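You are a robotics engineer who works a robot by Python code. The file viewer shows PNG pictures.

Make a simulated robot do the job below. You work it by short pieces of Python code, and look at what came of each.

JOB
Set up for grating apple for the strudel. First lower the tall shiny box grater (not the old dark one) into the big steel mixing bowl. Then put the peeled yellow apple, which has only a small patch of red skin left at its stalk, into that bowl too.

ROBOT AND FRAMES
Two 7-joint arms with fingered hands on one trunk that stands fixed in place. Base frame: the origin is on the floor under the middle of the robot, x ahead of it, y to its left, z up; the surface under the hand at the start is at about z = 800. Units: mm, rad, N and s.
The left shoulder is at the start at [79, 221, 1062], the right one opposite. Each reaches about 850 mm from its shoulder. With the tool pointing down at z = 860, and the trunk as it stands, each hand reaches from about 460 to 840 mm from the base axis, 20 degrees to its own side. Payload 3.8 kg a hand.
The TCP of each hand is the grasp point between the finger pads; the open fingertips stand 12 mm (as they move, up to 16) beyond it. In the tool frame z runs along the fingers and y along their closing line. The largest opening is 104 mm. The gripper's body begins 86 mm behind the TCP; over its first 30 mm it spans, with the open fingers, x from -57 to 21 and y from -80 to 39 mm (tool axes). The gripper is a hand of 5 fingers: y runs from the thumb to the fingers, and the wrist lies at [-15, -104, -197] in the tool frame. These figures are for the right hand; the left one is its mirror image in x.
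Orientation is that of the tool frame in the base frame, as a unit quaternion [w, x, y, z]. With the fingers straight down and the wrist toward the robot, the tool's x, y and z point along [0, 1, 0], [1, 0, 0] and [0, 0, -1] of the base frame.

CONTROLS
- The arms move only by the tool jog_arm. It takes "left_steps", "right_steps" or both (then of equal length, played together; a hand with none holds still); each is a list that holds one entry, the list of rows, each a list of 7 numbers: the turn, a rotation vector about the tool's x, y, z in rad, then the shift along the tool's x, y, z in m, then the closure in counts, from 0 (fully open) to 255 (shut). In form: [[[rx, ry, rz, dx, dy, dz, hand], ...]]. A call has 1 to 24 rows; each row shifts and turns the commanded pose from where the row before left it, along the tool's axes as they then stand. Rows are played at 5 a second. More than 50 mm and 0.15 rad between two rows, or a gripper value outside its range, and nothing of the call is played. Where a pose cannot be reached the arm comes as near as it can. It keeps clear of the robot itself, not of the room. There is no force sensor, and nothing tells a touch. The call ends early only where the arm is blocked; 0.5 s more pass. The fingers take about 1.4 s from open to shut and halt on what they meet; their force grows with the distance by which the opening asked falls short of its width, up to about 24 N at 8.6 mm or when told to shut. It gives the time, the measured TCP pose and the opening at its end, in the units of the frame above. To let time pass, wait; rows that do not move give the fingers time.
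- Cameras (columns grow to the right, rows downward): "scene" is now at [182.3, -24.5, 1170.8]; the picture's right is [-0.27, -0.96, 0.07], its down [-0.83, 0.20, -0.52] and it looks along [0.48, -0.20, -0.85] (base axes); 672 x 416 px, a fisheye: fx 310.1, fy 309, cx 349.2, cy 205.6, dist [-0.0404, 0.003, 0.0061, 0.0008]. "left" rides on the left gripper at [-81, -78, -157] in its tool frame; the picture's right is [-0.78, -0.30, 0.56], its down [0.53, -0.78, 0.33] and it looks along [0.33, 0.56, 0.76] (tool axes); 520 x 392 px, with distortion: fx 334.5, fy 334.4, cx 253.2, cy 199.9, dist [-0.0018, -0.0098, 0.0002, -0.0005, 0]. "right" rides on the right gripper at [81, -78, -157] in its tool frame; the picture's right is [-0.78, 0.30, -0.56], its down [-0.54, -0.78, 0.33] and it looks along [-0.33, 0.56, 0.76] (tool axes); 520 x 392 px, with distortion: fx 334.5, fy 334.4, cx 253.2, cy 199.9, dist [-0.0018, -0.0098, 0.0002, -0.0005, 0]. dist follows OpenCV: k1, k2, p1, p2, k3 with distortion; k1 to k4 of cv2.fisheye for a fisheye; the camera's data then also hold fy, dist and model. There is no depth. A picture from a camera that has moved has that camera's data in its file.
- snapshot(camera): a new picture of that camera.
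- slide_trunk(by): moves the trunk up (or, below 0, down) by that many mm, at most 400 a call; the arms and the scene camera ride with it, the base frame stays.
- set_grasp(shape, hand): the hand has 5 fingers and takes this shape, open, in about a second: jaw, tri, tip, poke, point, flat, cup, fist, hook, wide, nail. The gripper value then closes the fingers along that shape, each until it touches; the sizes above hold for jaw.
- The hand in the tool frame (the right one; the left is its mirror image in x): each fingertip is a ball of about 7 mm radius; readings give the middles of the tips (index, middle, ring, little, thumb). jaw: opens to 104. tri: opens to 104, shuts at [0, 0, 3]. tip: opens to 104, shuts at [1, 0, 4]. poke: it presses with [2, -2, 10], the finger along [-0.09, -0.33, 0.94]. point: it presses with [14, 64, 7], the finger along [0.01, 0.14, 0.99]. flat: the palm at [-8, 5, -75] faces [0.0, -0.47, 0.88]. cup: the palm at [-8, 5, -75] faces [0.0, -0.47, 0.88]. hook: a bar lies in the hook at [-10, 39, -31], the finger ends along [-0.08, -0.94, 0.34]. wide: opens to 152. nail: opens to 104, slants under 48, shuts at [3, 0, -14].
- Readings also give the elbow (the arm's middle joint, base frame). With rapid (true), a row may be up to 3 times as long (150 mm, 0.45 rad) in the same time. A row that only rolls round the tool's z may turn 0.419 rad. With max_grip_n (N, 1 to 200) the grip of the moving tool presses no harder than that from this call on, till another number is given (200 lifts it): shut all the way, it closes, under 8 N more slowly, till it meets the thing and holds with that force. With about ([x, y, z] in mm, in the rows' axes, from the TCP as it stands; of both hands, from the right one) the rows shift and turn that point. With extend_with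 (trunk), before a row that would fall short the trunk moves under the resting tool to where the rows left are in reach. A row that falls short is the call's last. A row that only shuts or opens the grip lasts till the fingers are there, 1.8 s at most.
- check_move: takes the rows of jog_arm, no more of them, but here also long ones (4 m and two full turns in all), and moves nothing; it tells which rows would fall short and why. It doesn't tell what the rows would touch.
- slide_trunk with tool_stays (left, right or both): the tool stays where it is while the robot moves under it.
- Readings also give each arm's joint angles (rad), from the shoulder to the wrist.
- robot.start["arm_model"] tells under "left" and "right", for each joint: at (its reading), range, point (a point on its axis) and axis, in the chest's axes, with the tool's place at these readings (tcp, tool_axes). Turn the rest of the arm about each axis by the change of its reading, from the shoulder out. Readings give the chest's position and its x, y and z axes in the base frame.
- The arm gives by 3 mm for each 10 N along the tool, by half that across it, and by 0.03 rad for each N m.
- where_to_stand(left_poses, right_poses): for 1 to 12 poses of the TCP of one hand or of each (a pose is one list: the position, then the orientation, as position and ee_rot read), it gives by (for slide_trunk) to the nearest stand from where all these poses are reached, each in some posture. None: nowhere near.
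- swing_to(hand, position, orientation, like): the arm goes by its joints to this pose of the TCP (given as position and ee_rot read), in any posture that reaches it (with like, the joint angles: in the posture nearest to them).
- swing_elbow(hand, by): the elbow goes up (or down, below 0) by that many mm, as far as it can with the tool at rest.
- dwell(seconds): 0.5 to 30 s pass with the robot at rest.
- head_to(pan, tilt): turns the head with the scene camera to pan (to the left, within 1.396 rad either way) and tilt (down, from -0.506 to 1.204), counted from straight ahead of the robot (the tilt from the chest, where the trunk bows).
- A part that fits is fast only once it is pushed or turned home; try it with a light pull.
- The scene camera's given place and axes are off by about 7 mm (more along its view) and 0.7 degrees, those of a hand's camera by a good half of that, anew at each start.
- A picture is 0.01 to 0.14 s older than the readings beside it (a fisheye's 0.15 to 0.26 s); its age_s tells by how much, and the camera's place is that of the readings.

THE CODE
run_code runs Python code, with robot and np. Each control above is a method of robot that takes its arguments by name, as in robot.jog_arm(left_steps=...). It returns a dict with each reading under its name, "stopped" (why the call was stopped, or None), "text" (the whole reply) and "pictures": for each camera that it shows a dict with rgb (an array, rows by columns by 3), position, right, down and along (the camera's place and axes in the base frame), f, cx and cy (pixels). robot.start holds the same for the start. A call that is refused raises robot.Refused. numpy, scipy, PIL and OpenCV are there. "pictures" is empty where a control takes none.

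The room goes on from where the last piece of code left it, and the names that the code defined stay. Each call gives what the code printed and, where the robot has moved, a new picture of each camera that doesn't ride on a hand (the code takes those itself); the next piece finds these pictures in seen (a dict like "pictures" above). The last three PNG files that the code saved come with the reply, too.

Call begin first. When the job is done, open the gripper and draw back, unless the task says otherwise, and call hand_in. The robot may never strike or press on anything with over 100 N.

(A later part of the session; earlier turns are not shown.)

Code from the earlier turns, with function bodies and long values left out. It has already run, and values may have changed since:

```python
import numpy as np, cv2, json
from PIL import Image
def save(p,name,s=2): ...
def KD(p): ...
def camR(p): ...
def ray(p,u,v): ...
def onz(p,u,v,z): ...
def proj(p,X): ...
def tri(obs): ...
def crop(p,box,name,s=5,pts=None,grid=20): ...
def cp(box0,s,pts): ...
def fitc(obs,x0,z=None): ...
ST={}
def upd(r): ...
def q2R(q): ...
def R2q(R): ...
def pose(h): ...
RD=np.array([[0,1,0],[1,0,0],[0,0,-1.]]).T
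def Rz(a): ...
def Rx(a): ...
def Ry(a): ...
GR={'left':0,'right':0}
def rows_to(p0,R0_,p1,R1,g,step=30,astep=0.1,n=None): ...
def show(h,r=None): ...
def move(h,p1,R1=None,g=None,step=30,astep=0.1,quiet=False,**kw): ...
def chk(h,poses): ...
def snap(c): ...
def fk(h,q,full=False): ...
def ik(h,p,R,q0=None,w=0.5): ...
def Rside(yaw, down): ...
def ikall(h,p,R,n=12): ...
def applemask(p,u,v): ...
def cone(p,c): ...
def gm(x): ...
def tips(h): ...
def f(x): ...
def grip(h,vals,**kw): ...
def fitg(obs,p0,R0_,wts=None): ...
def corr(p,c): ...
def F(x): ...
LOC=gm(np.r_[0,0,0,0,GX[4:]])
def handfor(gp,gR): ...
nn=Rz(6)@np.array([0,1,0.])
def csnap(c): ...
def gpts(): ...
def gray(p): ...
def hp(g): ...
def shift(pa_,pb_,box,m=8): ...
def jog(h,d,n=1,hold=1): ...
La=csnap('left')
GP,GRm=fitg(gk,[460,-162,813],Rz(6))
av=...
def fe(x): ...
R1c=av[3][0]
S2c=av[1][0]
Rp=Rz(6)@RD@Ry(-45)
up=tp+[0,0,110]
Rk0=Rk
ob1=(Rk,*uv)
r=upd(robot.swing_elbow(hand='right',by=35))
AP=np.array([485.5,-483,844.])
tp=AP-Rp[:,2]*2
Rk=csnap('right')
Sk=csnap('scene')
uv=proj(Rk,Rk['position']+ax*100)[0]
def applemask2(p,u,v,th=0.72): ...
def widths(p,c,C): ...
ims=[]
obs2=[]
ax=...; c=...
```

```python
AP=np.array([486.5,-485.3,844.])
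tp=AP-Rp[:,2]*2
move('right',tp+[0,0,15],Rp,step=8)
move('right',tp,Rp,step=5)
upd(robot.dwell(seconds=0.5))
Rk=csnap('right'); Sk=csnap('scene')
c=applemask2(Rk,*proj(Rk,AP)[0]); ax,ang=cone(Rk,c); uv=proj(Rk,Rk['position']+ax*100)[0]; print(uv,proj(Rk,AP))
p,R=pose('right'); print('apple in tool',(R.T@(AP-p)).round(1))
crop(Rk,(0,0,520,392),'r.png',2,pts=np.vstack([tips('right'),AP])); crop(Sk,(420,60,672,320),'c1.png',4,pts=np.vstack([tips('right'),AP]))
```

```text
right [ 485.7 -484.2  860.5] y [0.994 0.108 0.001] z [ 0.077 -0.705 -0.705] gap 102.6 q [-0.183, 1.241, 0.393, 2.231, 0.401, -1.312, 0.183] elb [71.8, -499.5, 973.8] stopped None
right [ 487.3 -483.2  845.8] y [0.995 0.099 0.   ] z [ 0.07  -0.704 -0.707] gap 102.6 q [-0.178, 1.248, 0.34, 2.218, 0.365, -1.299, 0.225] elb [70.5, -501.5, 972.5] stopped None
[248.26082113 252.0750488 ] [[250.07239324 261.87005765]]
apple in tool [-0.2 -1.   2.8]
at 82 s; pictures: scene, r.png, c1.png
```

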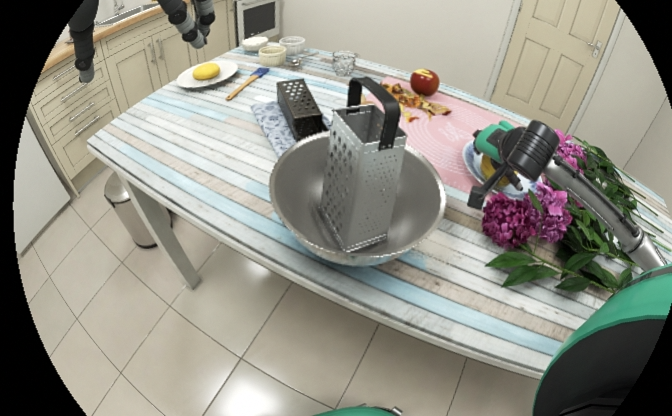

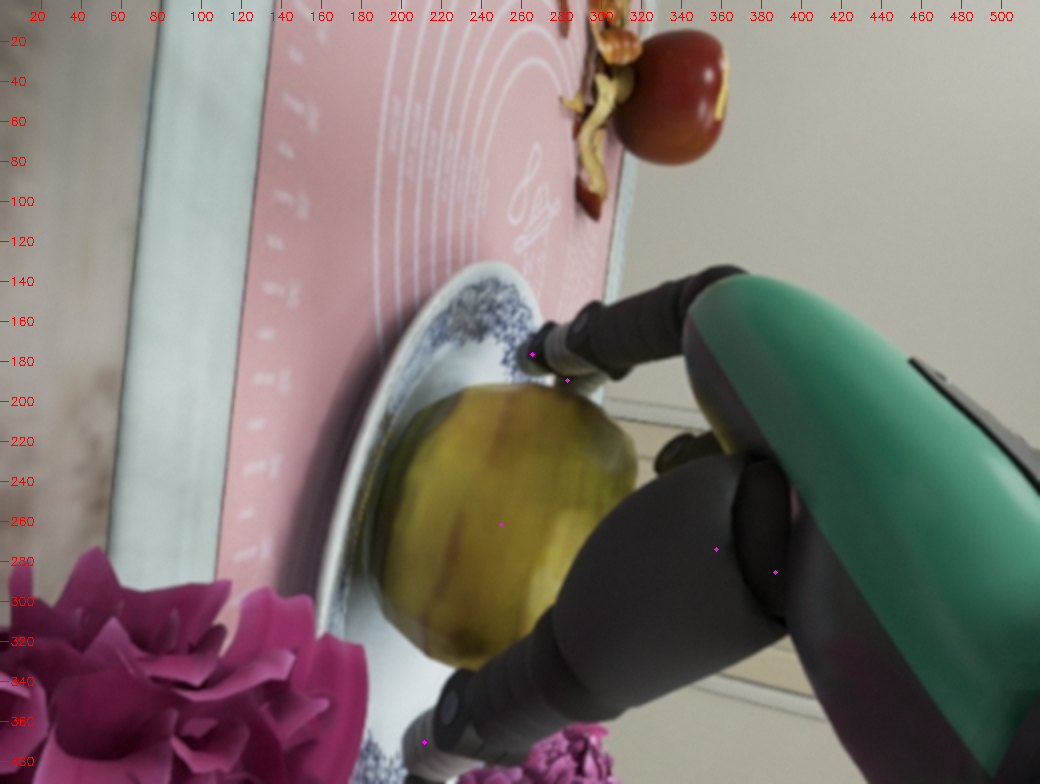

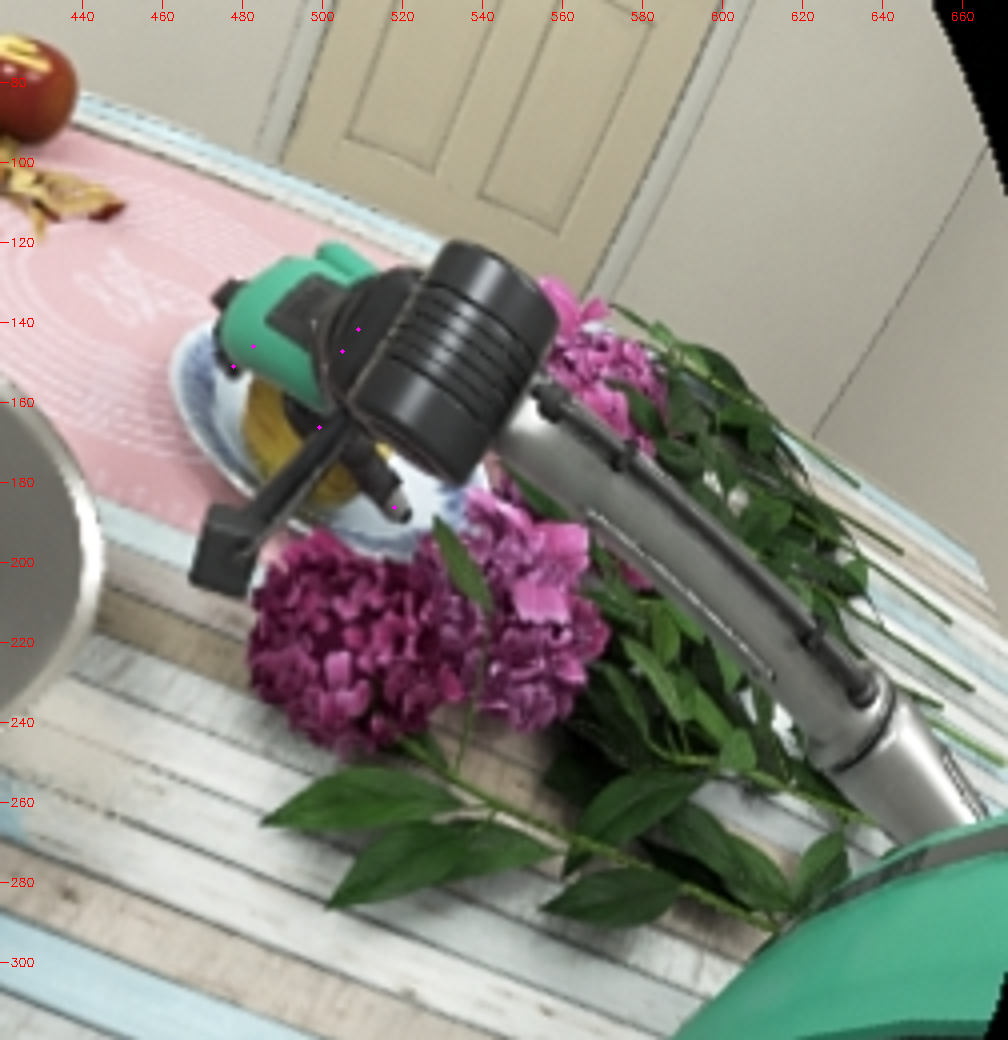

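```python
grip('right',[20,35,48,58,70,85,100,100,100],max_grip_n=14)
Rg0=csnap('right'); pA,RA=pose('right')
move('right',pA+[0,0,25],step=6)
upd(robot.dwell(seconds=0.5)); print(ST['right_finger_gap'],ST['right_fingertips'])
Rk=csnap('right'); Sk=csnap('scene')
Image.fromarray(np.hstack([Rg0['rgb'][120:392,120:400],Rk['rgb'][120:392,120:400]])).resize((1120,544),Image.BICUBIC).save('r.png'); crop(Sk,(420,60,672,320),'c1.png',4)
```

```text
right [ 487.5 -482.9  845.8] y [0.995 0.099 0.002] z [ 0.071 -0.705 -0.705] gap 87.4 q [-0.178, 1.246, 0.34, 2.22, 0.365, -1.297, 0.225] elb [71.5, -501.2, 974.0] stopped None
[[9.1, 47.8, 5.9], [-8.8, 45.8, 4.3], [-25.2, -4.9, -65.0], [-37.3, -5.3, -69.7], [-0.3, -45.8, 3.9]]
right [ 487.  -482.4  870.3] y [0.995 0.099 0.   ] z [ 0.07  -0.704 -0.707] gap 87.4 q [-0.155, 1.255, 0.393, 2.236, 0.424, -1.342, 0.182] elb [72.4, -500.4, 977.1] stopped None
87.2 [[9.1, 47.8, 5.9], [-9.5, 47.2, 4.2], [-24.6, -3.7, -66.5], [-37.3, -5.3, -69.7], [-0.4, -46.3, 3.3]]
at 87 s; pictures: scene, r.png, c1.png
```

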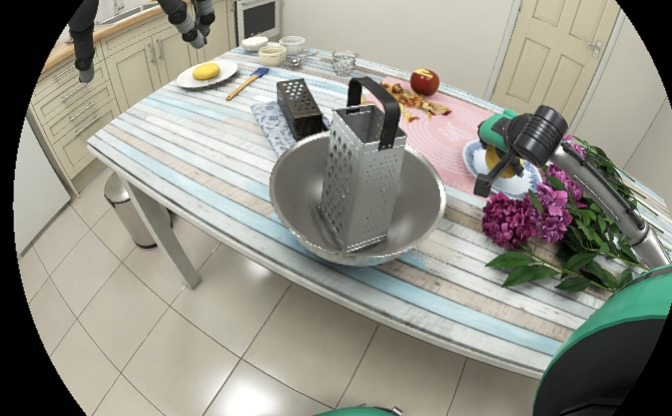

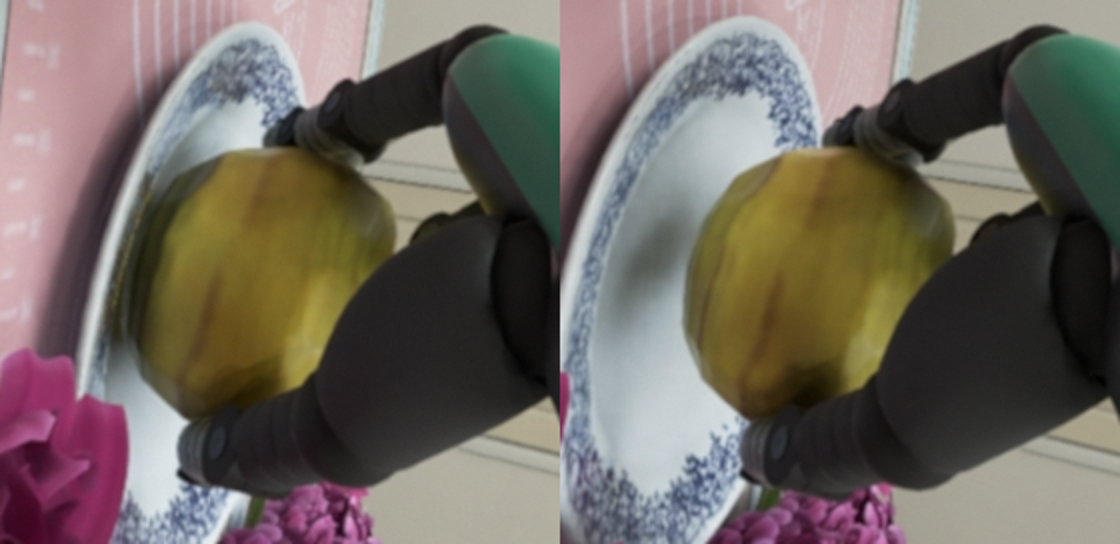

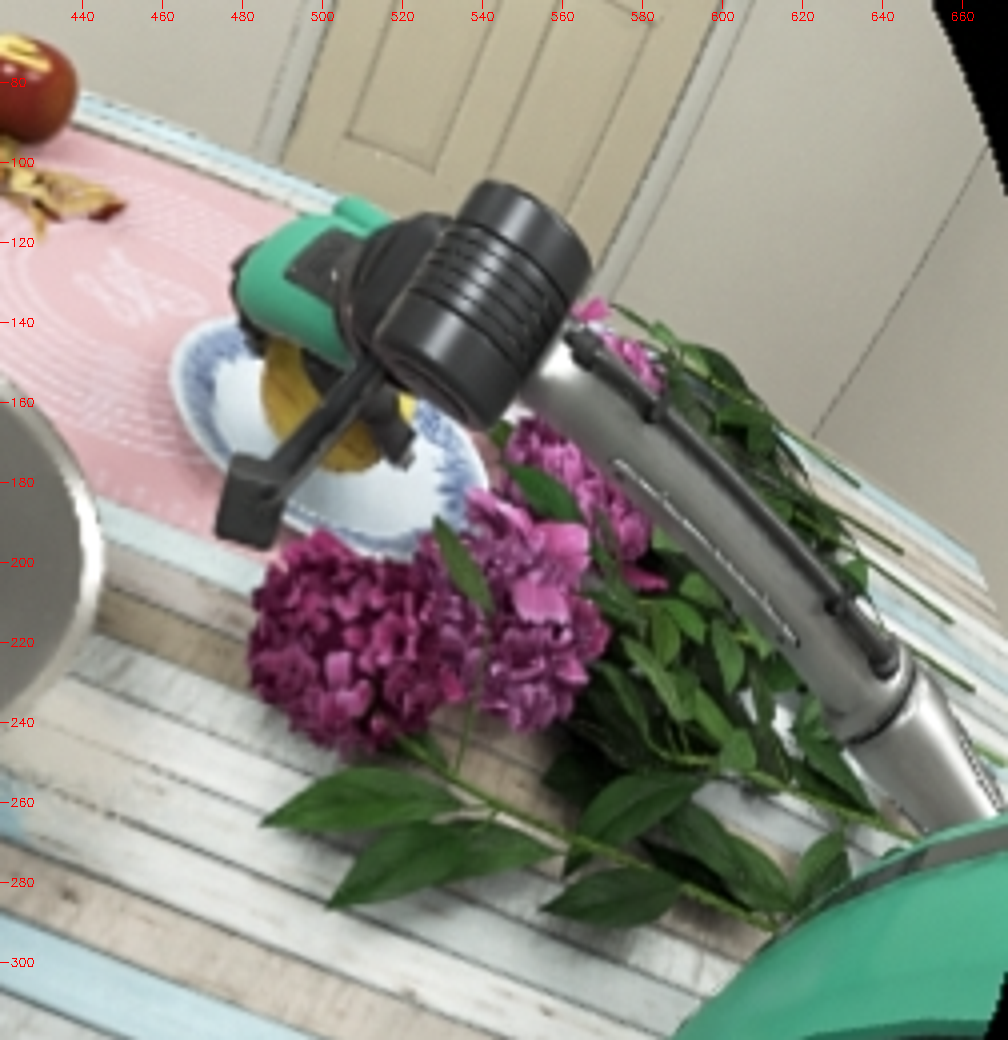

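```python
Rr=Rz(6.4)@RD@Ry(16)
move('right',pA+[0,0,70],step=12)
chk('right',[(pA+[0,0,100],Rr),([475,-300,985],Rr),([468,-238,960],Rr),([468,-238,885],Rr)])
move('right',pA+[0,0,100],Rr,step=12,astep=0.07)
print(ST['right_finger_gap'])
move('right',np.array([476,-320,975.]),Rr,step=15)
upd(robot.head_to(pan=-0.45,tilt=0.62))
upd(robot.dwell(seconds=0.5))
Rk=csnap('right'); Sk=csnap('scene')
crop(Rk,(0,0,520,392),'r.png',2); crop(Sk,(230,30,530,290),'c1.png',4,pts=tips('right'))
```

```text
right [ 487.1 -484.4  916.8] y [0.995 0.099 0.   ] z [ 0.07  -0.704 -0.707] gap 87.1 q [-0.087, 1.297, 0.461, 2.239, 0.543, -1.419, 0.122] elb [82.9, -504.4, 990.7] stopped None
every row is in reach
right fingertips at the last pose, as now bent (base frame): [[514.0, -222.0, 881.0], [515.0, -240.0, 878.0], [468.0, -280.0, 941.0], [469.0, -292.0, 942.0], [422.0, -242.0, 881.0]]
right [ 487.3 -482.3  945. ] y [0.994 0.112 0.003] z [-0.028  0.272 -0.962] gap 63.2 q [0.236, 1.234, 0.532, 1.646, 1.581, -1.477, -0.052] elb [105.1, -502.8, 980.1] stopped None
63.2
right [ 475.2 -319.   974.4] y [ 0.994  0.112 -0.005] z [-0.035  0.268 -0.963] gap 63.2 q [0.283, 1.351, 0.382, 2.093, 1.566, -1.354, 0.466] elb [108.4, -510.4, 1013.9] stopped None
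at 96 s; pictures: scene, r.png, c1.png
```

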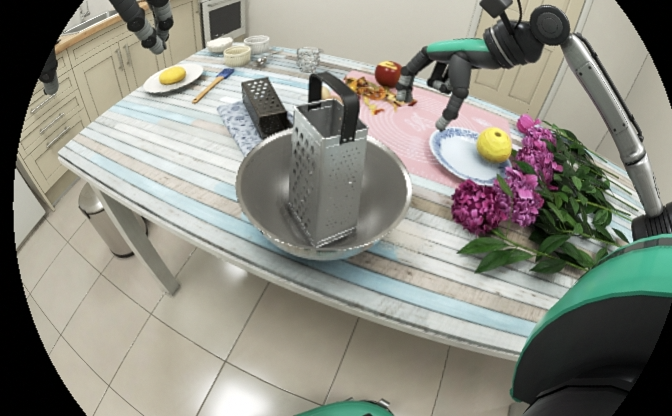

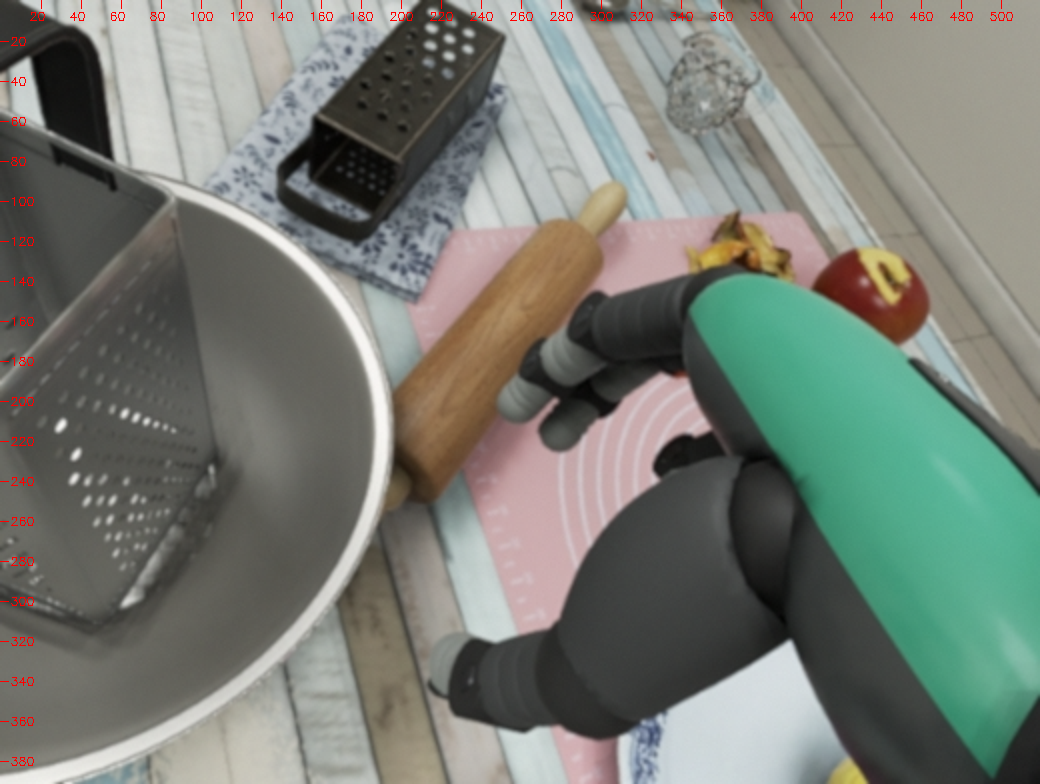

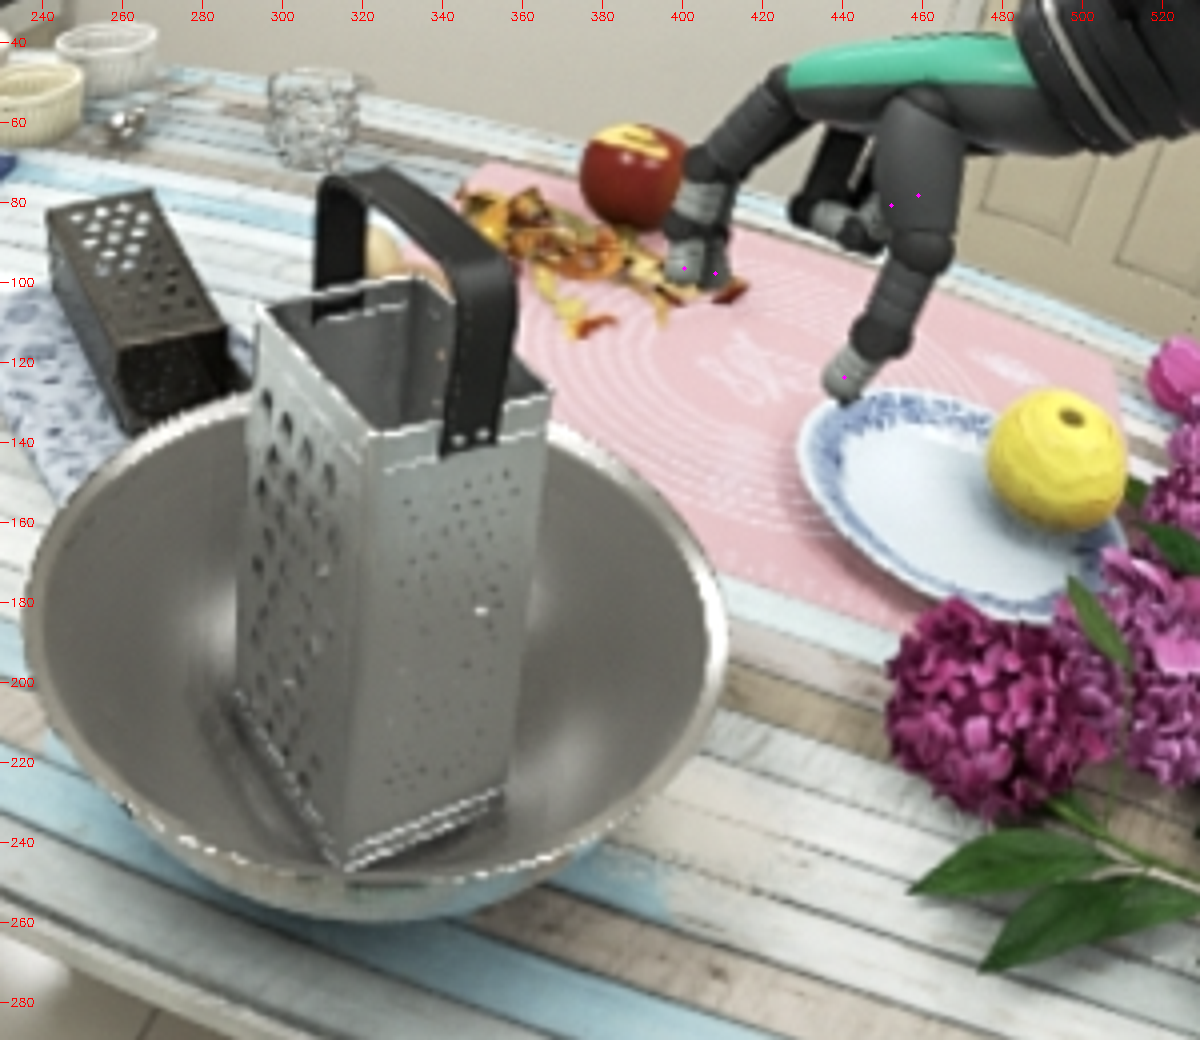

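```python
grip('right',[0,0])
move('right',np.array([455,-490,1030.]),Rz(-10)@RD,step=25)
upd(robot.dwell(seconds=1.0))
R5=csnap('right'); S10=csnap('scene')
crop(R5,(60,140,360,392),'r.png',4); crop(S10,(400,80,600,260),'c1.png',5)
```

```text
right [ 475.3 -319.5  974.2] y [ 0.994  0.11  -0.004] z [-0.035  0.273 -0.961] gap 99.0 q [0.283, 1.349, 0.384, 2.091, 1.567, -1.354, 0.464] elb [113.0, -507.0, 1009.7] stopped None
[[9.0, 59.5, 2.4], [-8.8, 59.4, 4.1], [-24.7, -7.6, -54.8], [-35.1, -9.2, -62.2], [0.5, -60.9, 1.8]]
right [ 453.4 -492.6 1029.6] y [ 0.985 -0.171  0.004] z [ 0.005  0.004 -1.   ] gap 99.0 q [0.257, 1.318, 0.689, 1.883, 1.29, -1.686, 0.276] elb [102.0, -509.7, 1007.5] stopped None
at 105 s; pictures: scene, r.png, c1.png
```

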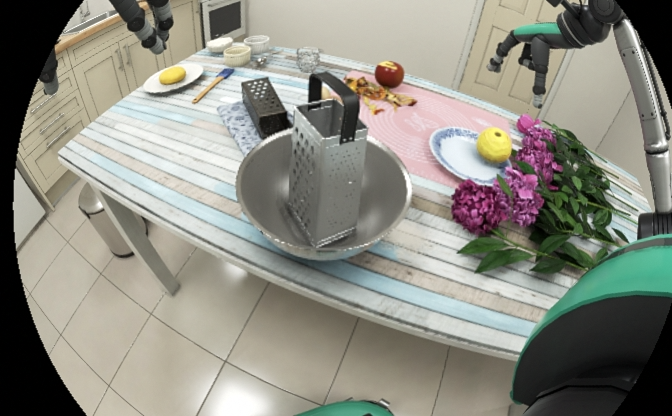

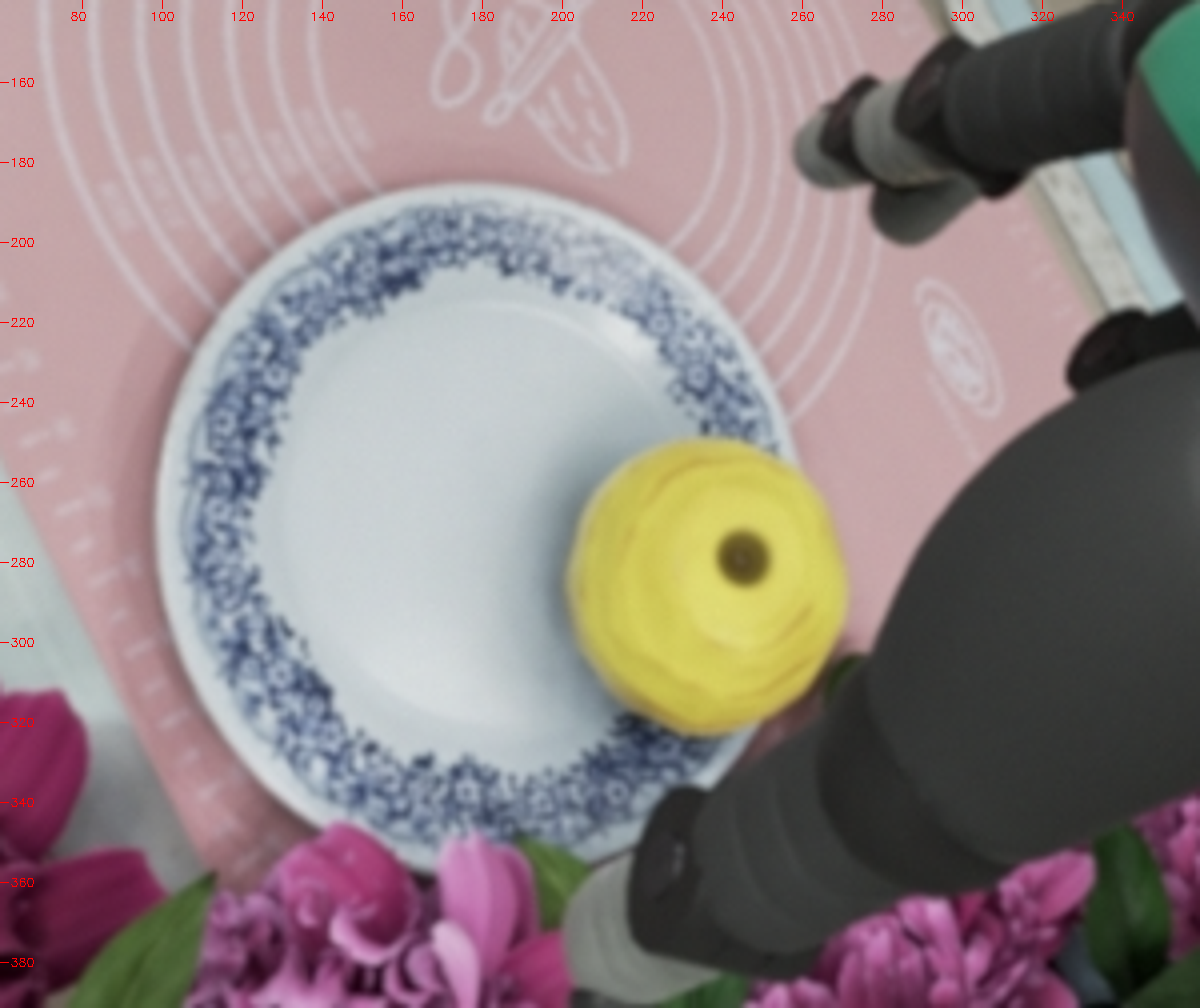

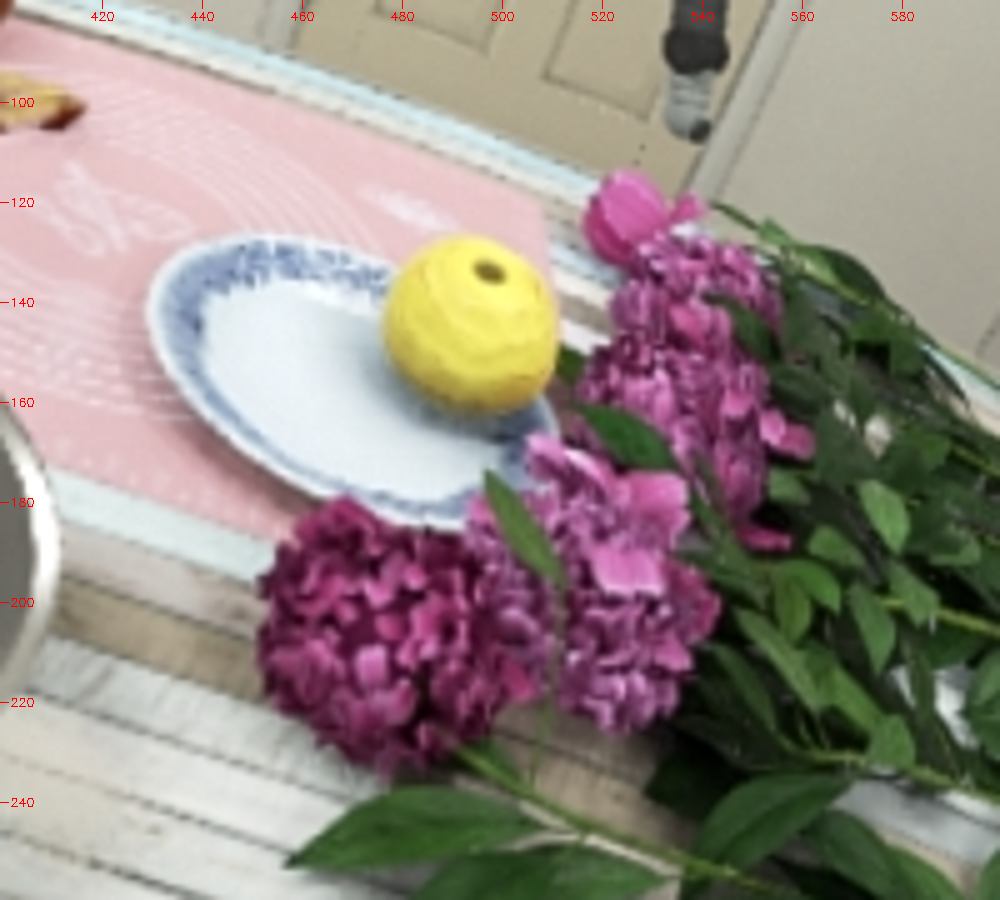

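```python
ob=[]
for p,u,v in ((R5,232,295),(S10,492,148)):
    c=applemask2(p,u,v); ax,ang=cone(p,c); ob.append((p,*proj(p,p['position']+100*ax)[0]))
AP,res=tri(ob); print('apple',AP,res)
print('plate',fitc([(R5,u,v) for u,v in cp((60,140),4,[(156,520),(230,295),(470,181),(700,272),(790,450),(260,770),(400,862)])],[500,-530,100],820.3))
Rl=Rz(6.4)@RD@Ry(-45); print(Rl.round(2))
gl=GP+GRm@np.array([0,3,146.])
print('left',gl.round(1),ik('left',gl,Rl),ik('left',gl-Rl[:,2]*110,Rl),ik('left',gl+20*nn+[0,0,13],Rl))
chk('left',[(gl-Rl[:,2]*150,Rl),(gl,Rl),(gl+20*nn+[0,0,13],Rl)])
bc2=np.array([460,-167.2])
for yw in (6,16,26):
    Rr=Rz(yw)@RD; pr=np.r_[bc2,0]-54*nn+[0,0,858]
    print(yw,ik('right',pr,Rr),ik('right',pr+[0,0,110],Rr),ik('right',AP,Rr),'cam',(pr+Rr@[81,-78,-157]).round())
crop(S10,(470,0,590,120),'c1.png',7,pts=tips('right'))
```

```text
apple [ 492.3 -586.4  843.3] [0. 0.]
plate (array([ 506.2, -531.4,   99.3]), array([-0.2,  0. , -0.7,  2. , -1.6, -0.4,  0.9]))
[[-0.08  0.99  0.08]
 [ 0.7   0.11 -0.7 ]
 [-0.71  0.   -0.71]]
left [ 460.9 -164.1  957.9] (array([ 1.  ,  0.04, -0.88,  2.1 ,  0.26, -1.59,  1.56]), 0.0) (array([ 1.16,  0.16, -0.68,  2.25,  0.56, -1.78,  1.57]), 0.0) (array([ 1.01,  0.07, -0.84,  2.15,  0.31, -1.63,  1.55]), 0.0)
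every row is in reach
left fingertips at the last pose, as now bent (base frame): [[513.0, -145.0, 974.0], [516.0, -131.0, 961.0], [516.0, -118.0, 954.0], [510.0, -93.0, 955.0], [399.0, -151.0, 971.0]]
6 (array([ 0.52,  0.87, -0.18,  2.38,  0.75, -1.64,  0.61]), 0.0) (array([-0.19,  1.89,  0.73,  2.32,  1.47, -1.15,  0.93]), 0.0) (array([ 0.21,  1.1 ,  0.49,  1.47,  1.29, -1.33, -0.41]), 0.0) cam [ 380. -149. 1015.]
16 (array([ 0.49,  0.91, -0.13,  2.36,  0.88, -1.54,  0.44]), 0.0) (array([-0.17,  1.84,  0.71,  2.29,  1.55, -1.08,  0.69]), 0.0) (array([ 0.32,  1.1 ,  0.42,  1.37,  1.37, -1.4 , -0.63]), 0.0) cam [ 368. -165. 1015.]
26 (array([ 0.48,  0.93, -0.09,  2.31,  1.02, -1.48,  0.25]), 0.0) (array([ 0.9 ,  0.88, -0.13,  2.25,  1.19, -1.78,  0.32]), 0.0) (array([ 0.46,  1.09,  0.34,  1.26,  1.41, -1.49, -0.84]), 0.0) cam [ 360. -182. 1015.]
at 105 s; pictures: scene, c1.png
```

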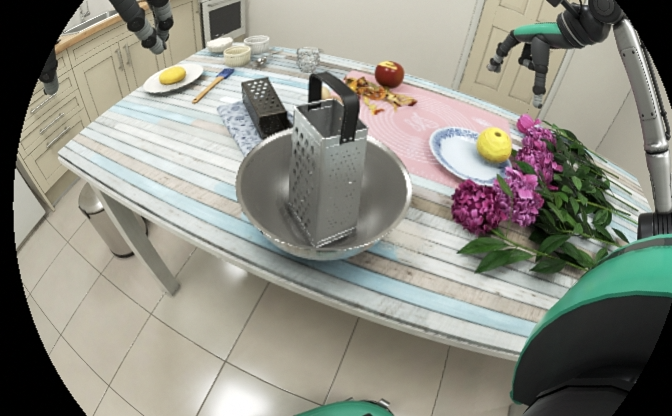

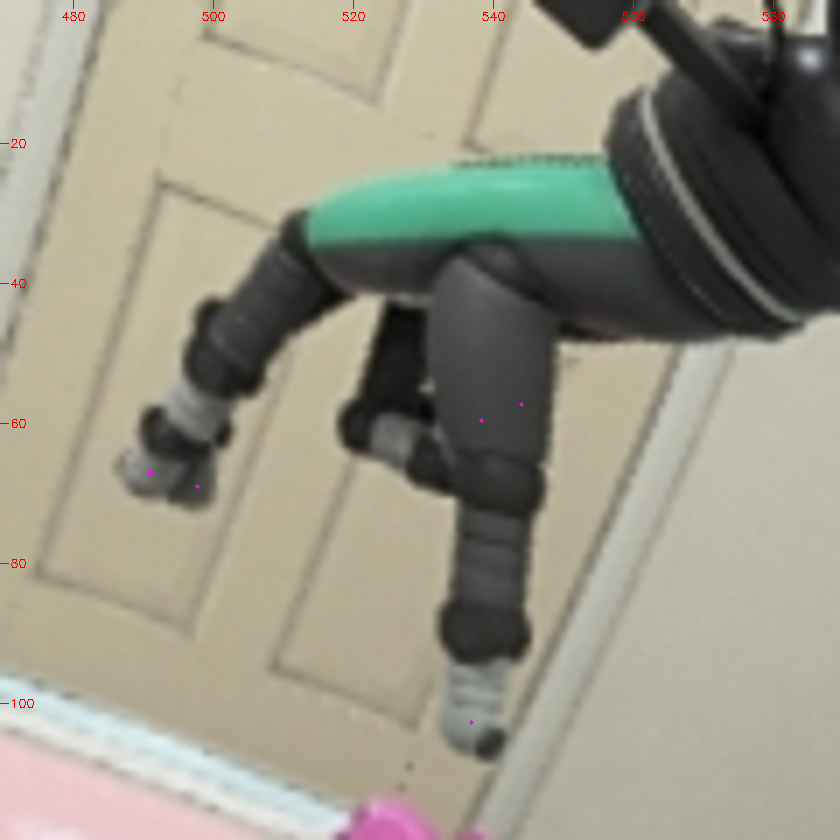

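```python
p,R=pose('right')
for nm,(u,v) in {'pip':(522.1,60.2),'dip':(532.4,66)}.items():
    o=R.T@(S10['position']-p); d=R.T@ray(S10,u,v); print(nm,(o+d*(-26-o[0])/d[0]).round(1))
for pp,u,v in ((R5,232,295),(S10,492,148)):
    c=applemask2(pp,u,v); ax,ang=cone(pp,c); print(np.linalg.norm(AP-pp['position'])*np.sin(ang.mean()))
move('left',gl-Rl[:,2]*170+[0,30,0],Rl,step=25,astep=0.1)
move('left',gl-Rl[:,2]*75,Rl,step=15)
upd(robot.dwell(seconds=0.5))
Lk=csnap('left'); Sk=csnap('scene')
gw=np.array([GP+GRm@v for v in LOC.values()])
crop(Lk,(0,0,520,392),'r.png',2,pts=np.vstack([gw,tips('left')])); crop(Sk,(180,10,440,280),'c1.png',4,pts=np.vstack([gw,tips('left')]))
```

```text
pip [-26.   26.7 -35.2]
dip [-26.   -0.  -37.8]
40.624007116299694
40.6249701074618
left [ 446.8  -13.7 1079.7] y [0.994 0.108 0.003] z [ 0.078 -0.704 -0.706] gap 102.8 q [1.463, 0.628, -0.695, 2.323, 1.051, -1.58, 1.752] elb [322.7, 375.5, 997.6] stopped None
left [ 456.4 -111.9 1012.5] y [0.994 0.107 0.004] z [ 0.079 -0.702 -0.707] gap 102.8 q [1.447, 0.394, -1.002, 2.215, 0.719, -1.513, 1.883] elb [343.4, 307.4, 977.1] stopped None
at 112 s; pictures: scene, r.png, c1.png
```

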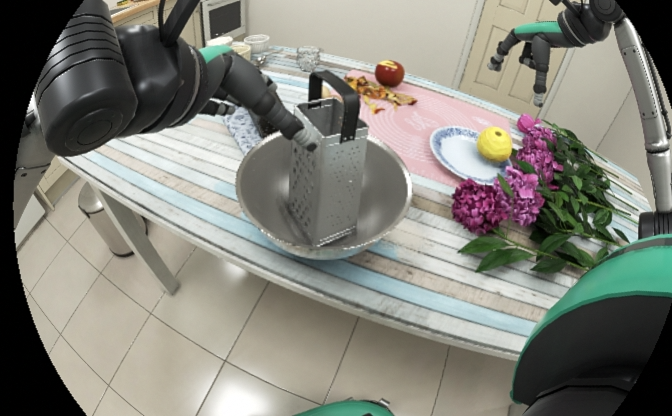

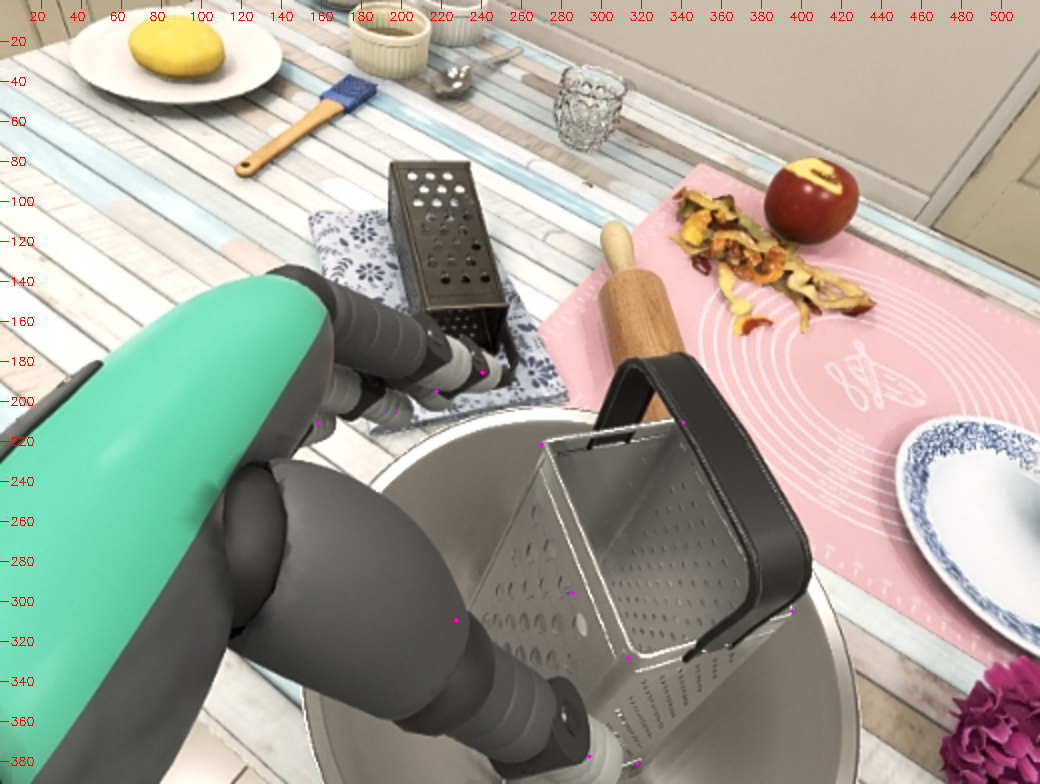

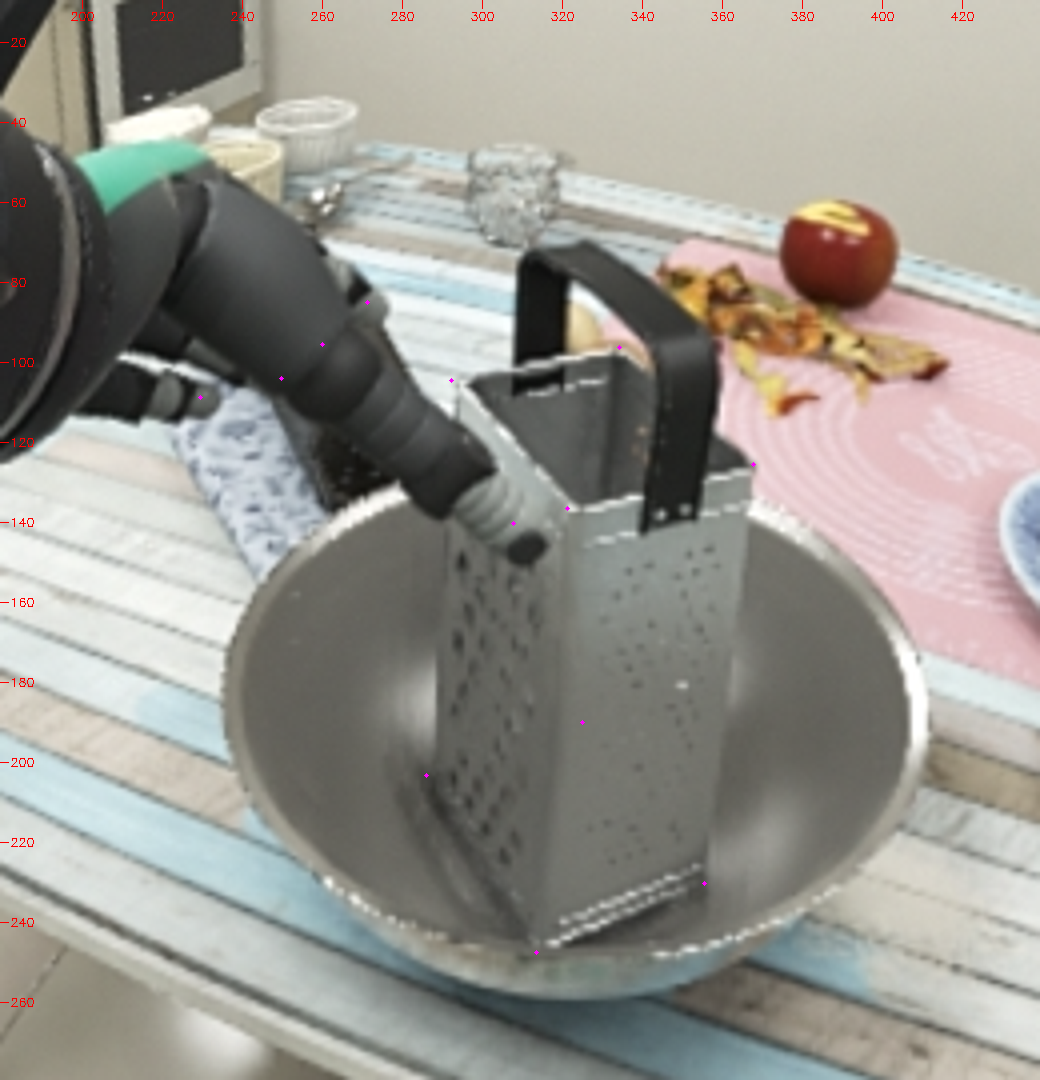

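```python
upd(robot.set_grasp(shape='tri',hand='left')); GR['left']=0
Rl=Rz(6.4)@RD@Ry(-55)
gl=GP+GRm@np.array([0,12,148.])
chk('left',[(gl-Rl[:,2]*70,Rl),(gl,Rl),(gl+20*nn+[0,0,14],Rl)])
move('left',gl-Rl[:,2]*70,Rl,step=12,astep=0.05)
move('left',gl-Rl[:,2]*20,Rl,step=10)
move('left',gl,Rl,step=5)
upd(robot.dwell(seconds=0.5))
Lk=csnap('left'); Sk=csnap('scene')
print(((tips('left')-GP)@GRm).round(1))
crop(Lk,(0,0,520,392),'r.png',2,pts=np.vstack([gw,tips('left')])); crop(Sk,(180,10,440,280),'c1.png',4,pts=np.vstack([gw,tips('left')]))
```

```text
every row is in reach
left fingertips at the last pose, as now bent (base frame): [[513.0, -137.0, 976.0], [516.0, -127.0, 963.0], [444.0, -81.0, 981.0], [440.0, -69.0, 975.0], [398.0, -144.0, 971.0]]
left [ 452.  -100.  1000.1] y [ 0.993  0.117 -0.005] z [ 0.093 -0.813 -0.575] gap 102.8 q [1.278, 0.517, -0.97, 2.332, 0.604, -1.339, 1.955] elb [316.6, 342.9, 937.8] stopped None
left [ 460.1 -138.8  969.7] y [ 0.994  0.108 -0.003] z [ 0.086 -0.811 -0.578] gap 102.8 q [1.262, 0.414, -1.082, 2.229, 0.476, -1.293, 1.979] elb [323.0, 315.0, 928.0] stopped None
left [ 458.3 -154.6  960.5] y [0.993 0.116 0.002] z [ 0.096 -0.814 -0.572] gap 102.8 q [1.248, 0.367, -1.117, 2.199, 0.41, -1.293, 1.998] elb [325.0, 300.5, 923.6] stopped None
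[[ 56.3   5.4 155.8]
 [ 57.8  14.7 141. ]
 [ -9.   72.4 158.1]
 [-11.3  84.6 152.9]
 [-62.2  10.9 146. ]]
at 117 s; pictures: scene, r.png, c1.png
```

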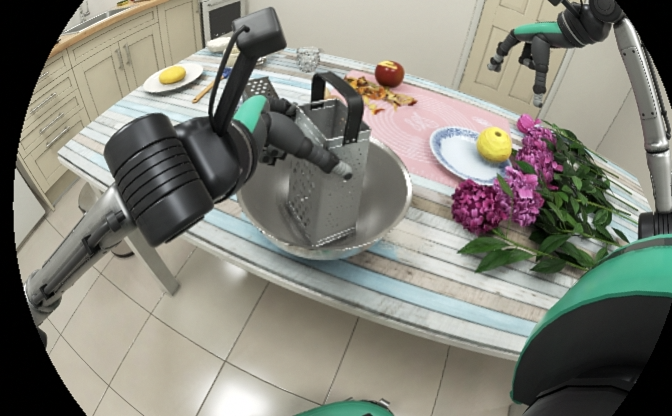

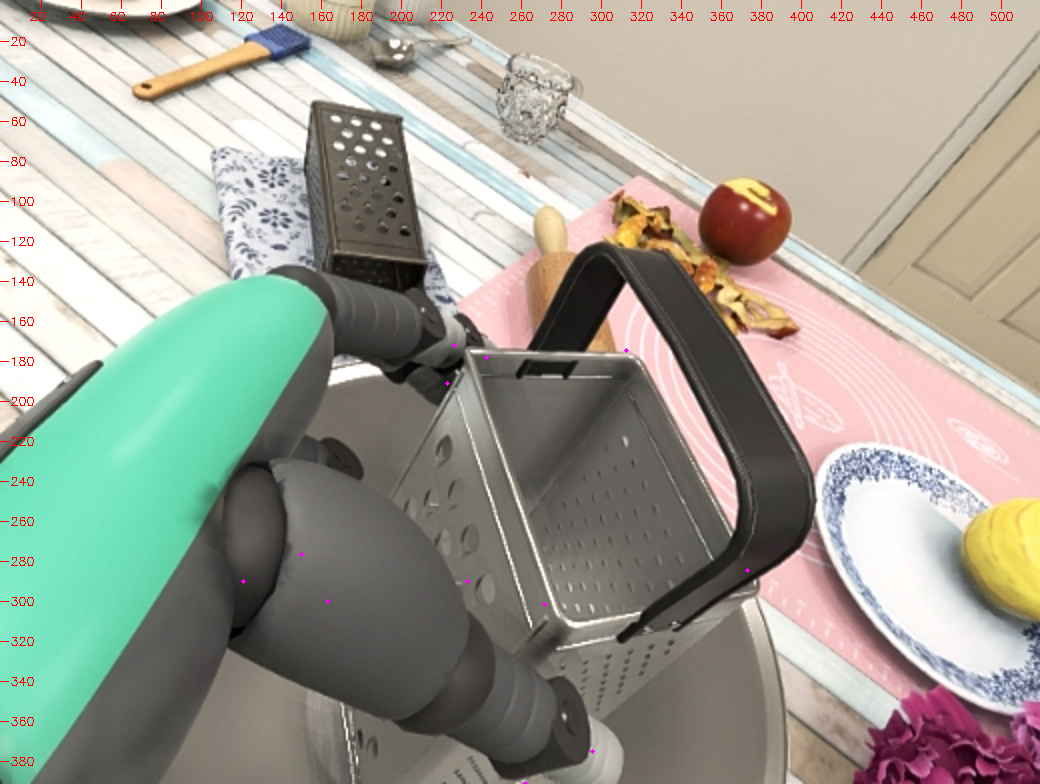

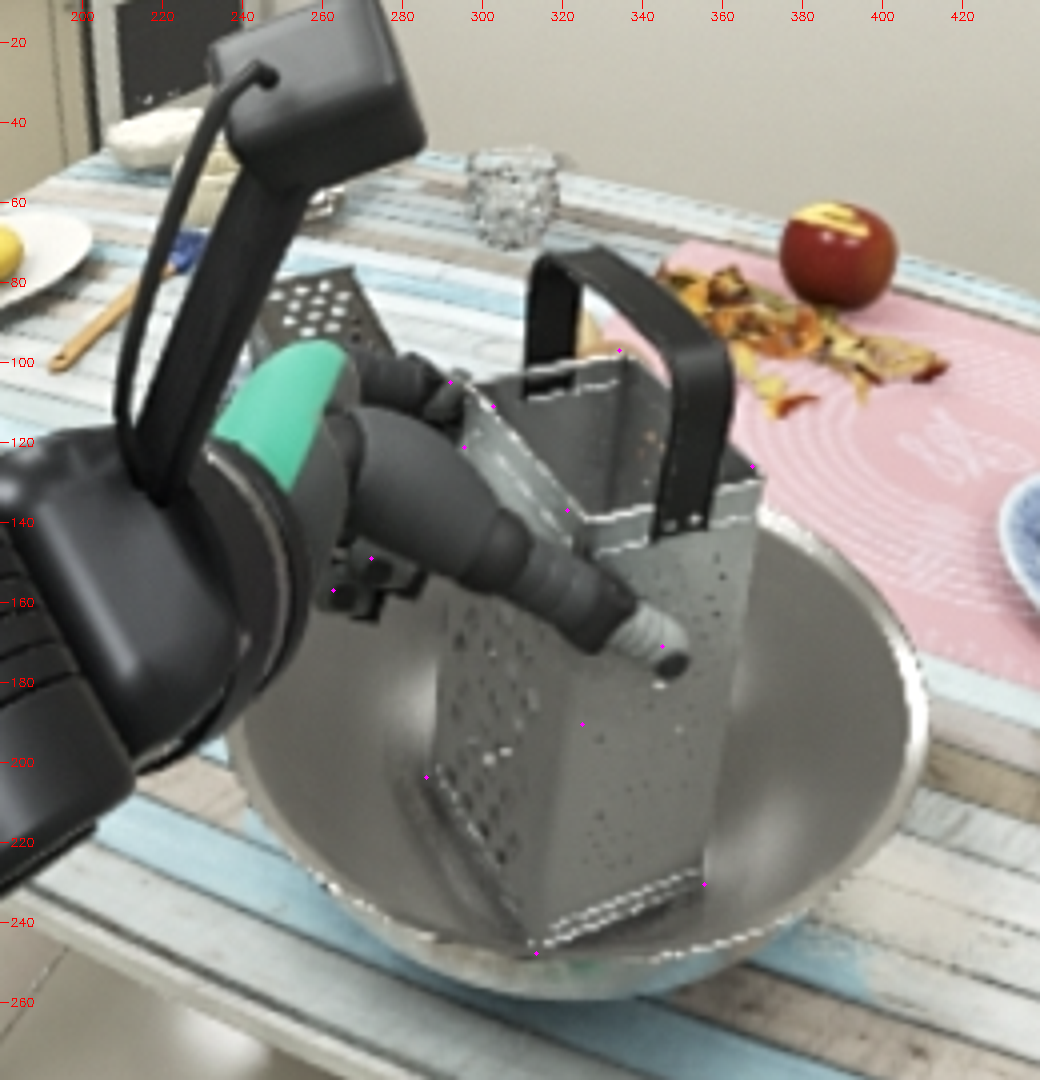

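```python
gl=GP+GRm@np.array([-2,17,148.])
move('left',gl,Rl,step=3)
upd(robot.dwell(seconds=0.8))
Sk1=csnap('scene'); Lk1=csnap('left')
print('grater top vs start',shift(S10,Sk1,(335,75,368,145)))
grip('left',[15,30,42,50,58,66,75,85,95,95,95],max_grip_n=18)
Lk=csnap('left'); Sk=csnap('scene')
print('grater top vs start',shift(S10,Sk,(335,75,368,145)),'bottom',shift(S10,Sk,(315,205,360,245)))
print(((tips('left')-GP)@GRm).round(1))
crop(Lk,(0,0,520,392),'r.png',2,pts=np.vstack([gw,tips('left')])); crop(Sk,(180,10,440,280),'c1.png',4,pts=np.vstack([gw,tips('left')]))
```

```text
left [ 459.7 -150.5  961. ] y [0.994 0.109 0.001] z [ 0.089 -0.816 -0.571] gap 101.2 q [1.244, 0.384, -1.11, 2.206, 0.424, -1.279, 1.988] elb [326.4, 308.9, 926.1] stopped None
grater top vs start [3.64 0.91 0.62]
left [ 457.9 -151.   960.4] y [0.994 0.107 0.   ] z [ 0.088 -0.815 -0.573] gap 83.9 q [1.243, 0.384, -1.11, 2.21, 0.424, -1.283, 1.988] elb [326.4, 308.9, 926.1] stopped None
[[-7.9, 46.5, 4.4], [9.2, 47.4, 4.2], [25.2, -5.5, -64.9], [36.7, -5.0, -71.4], [-0.5, -45.0, 3.9]]
grater top vs start [ 1.29 -0.04  0.82] bottom [-1.61  0.06  0.82]
[[ 44.8   8.2 153.3]
 [ 46.   17.8 139.1]
 [ -7.   84.5 163. ]
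 [ -6.4  96.3 157. ]
 [-46.6  13.1 145.6]]
at 121 s; pictures: scene, r.png, c1.png
```

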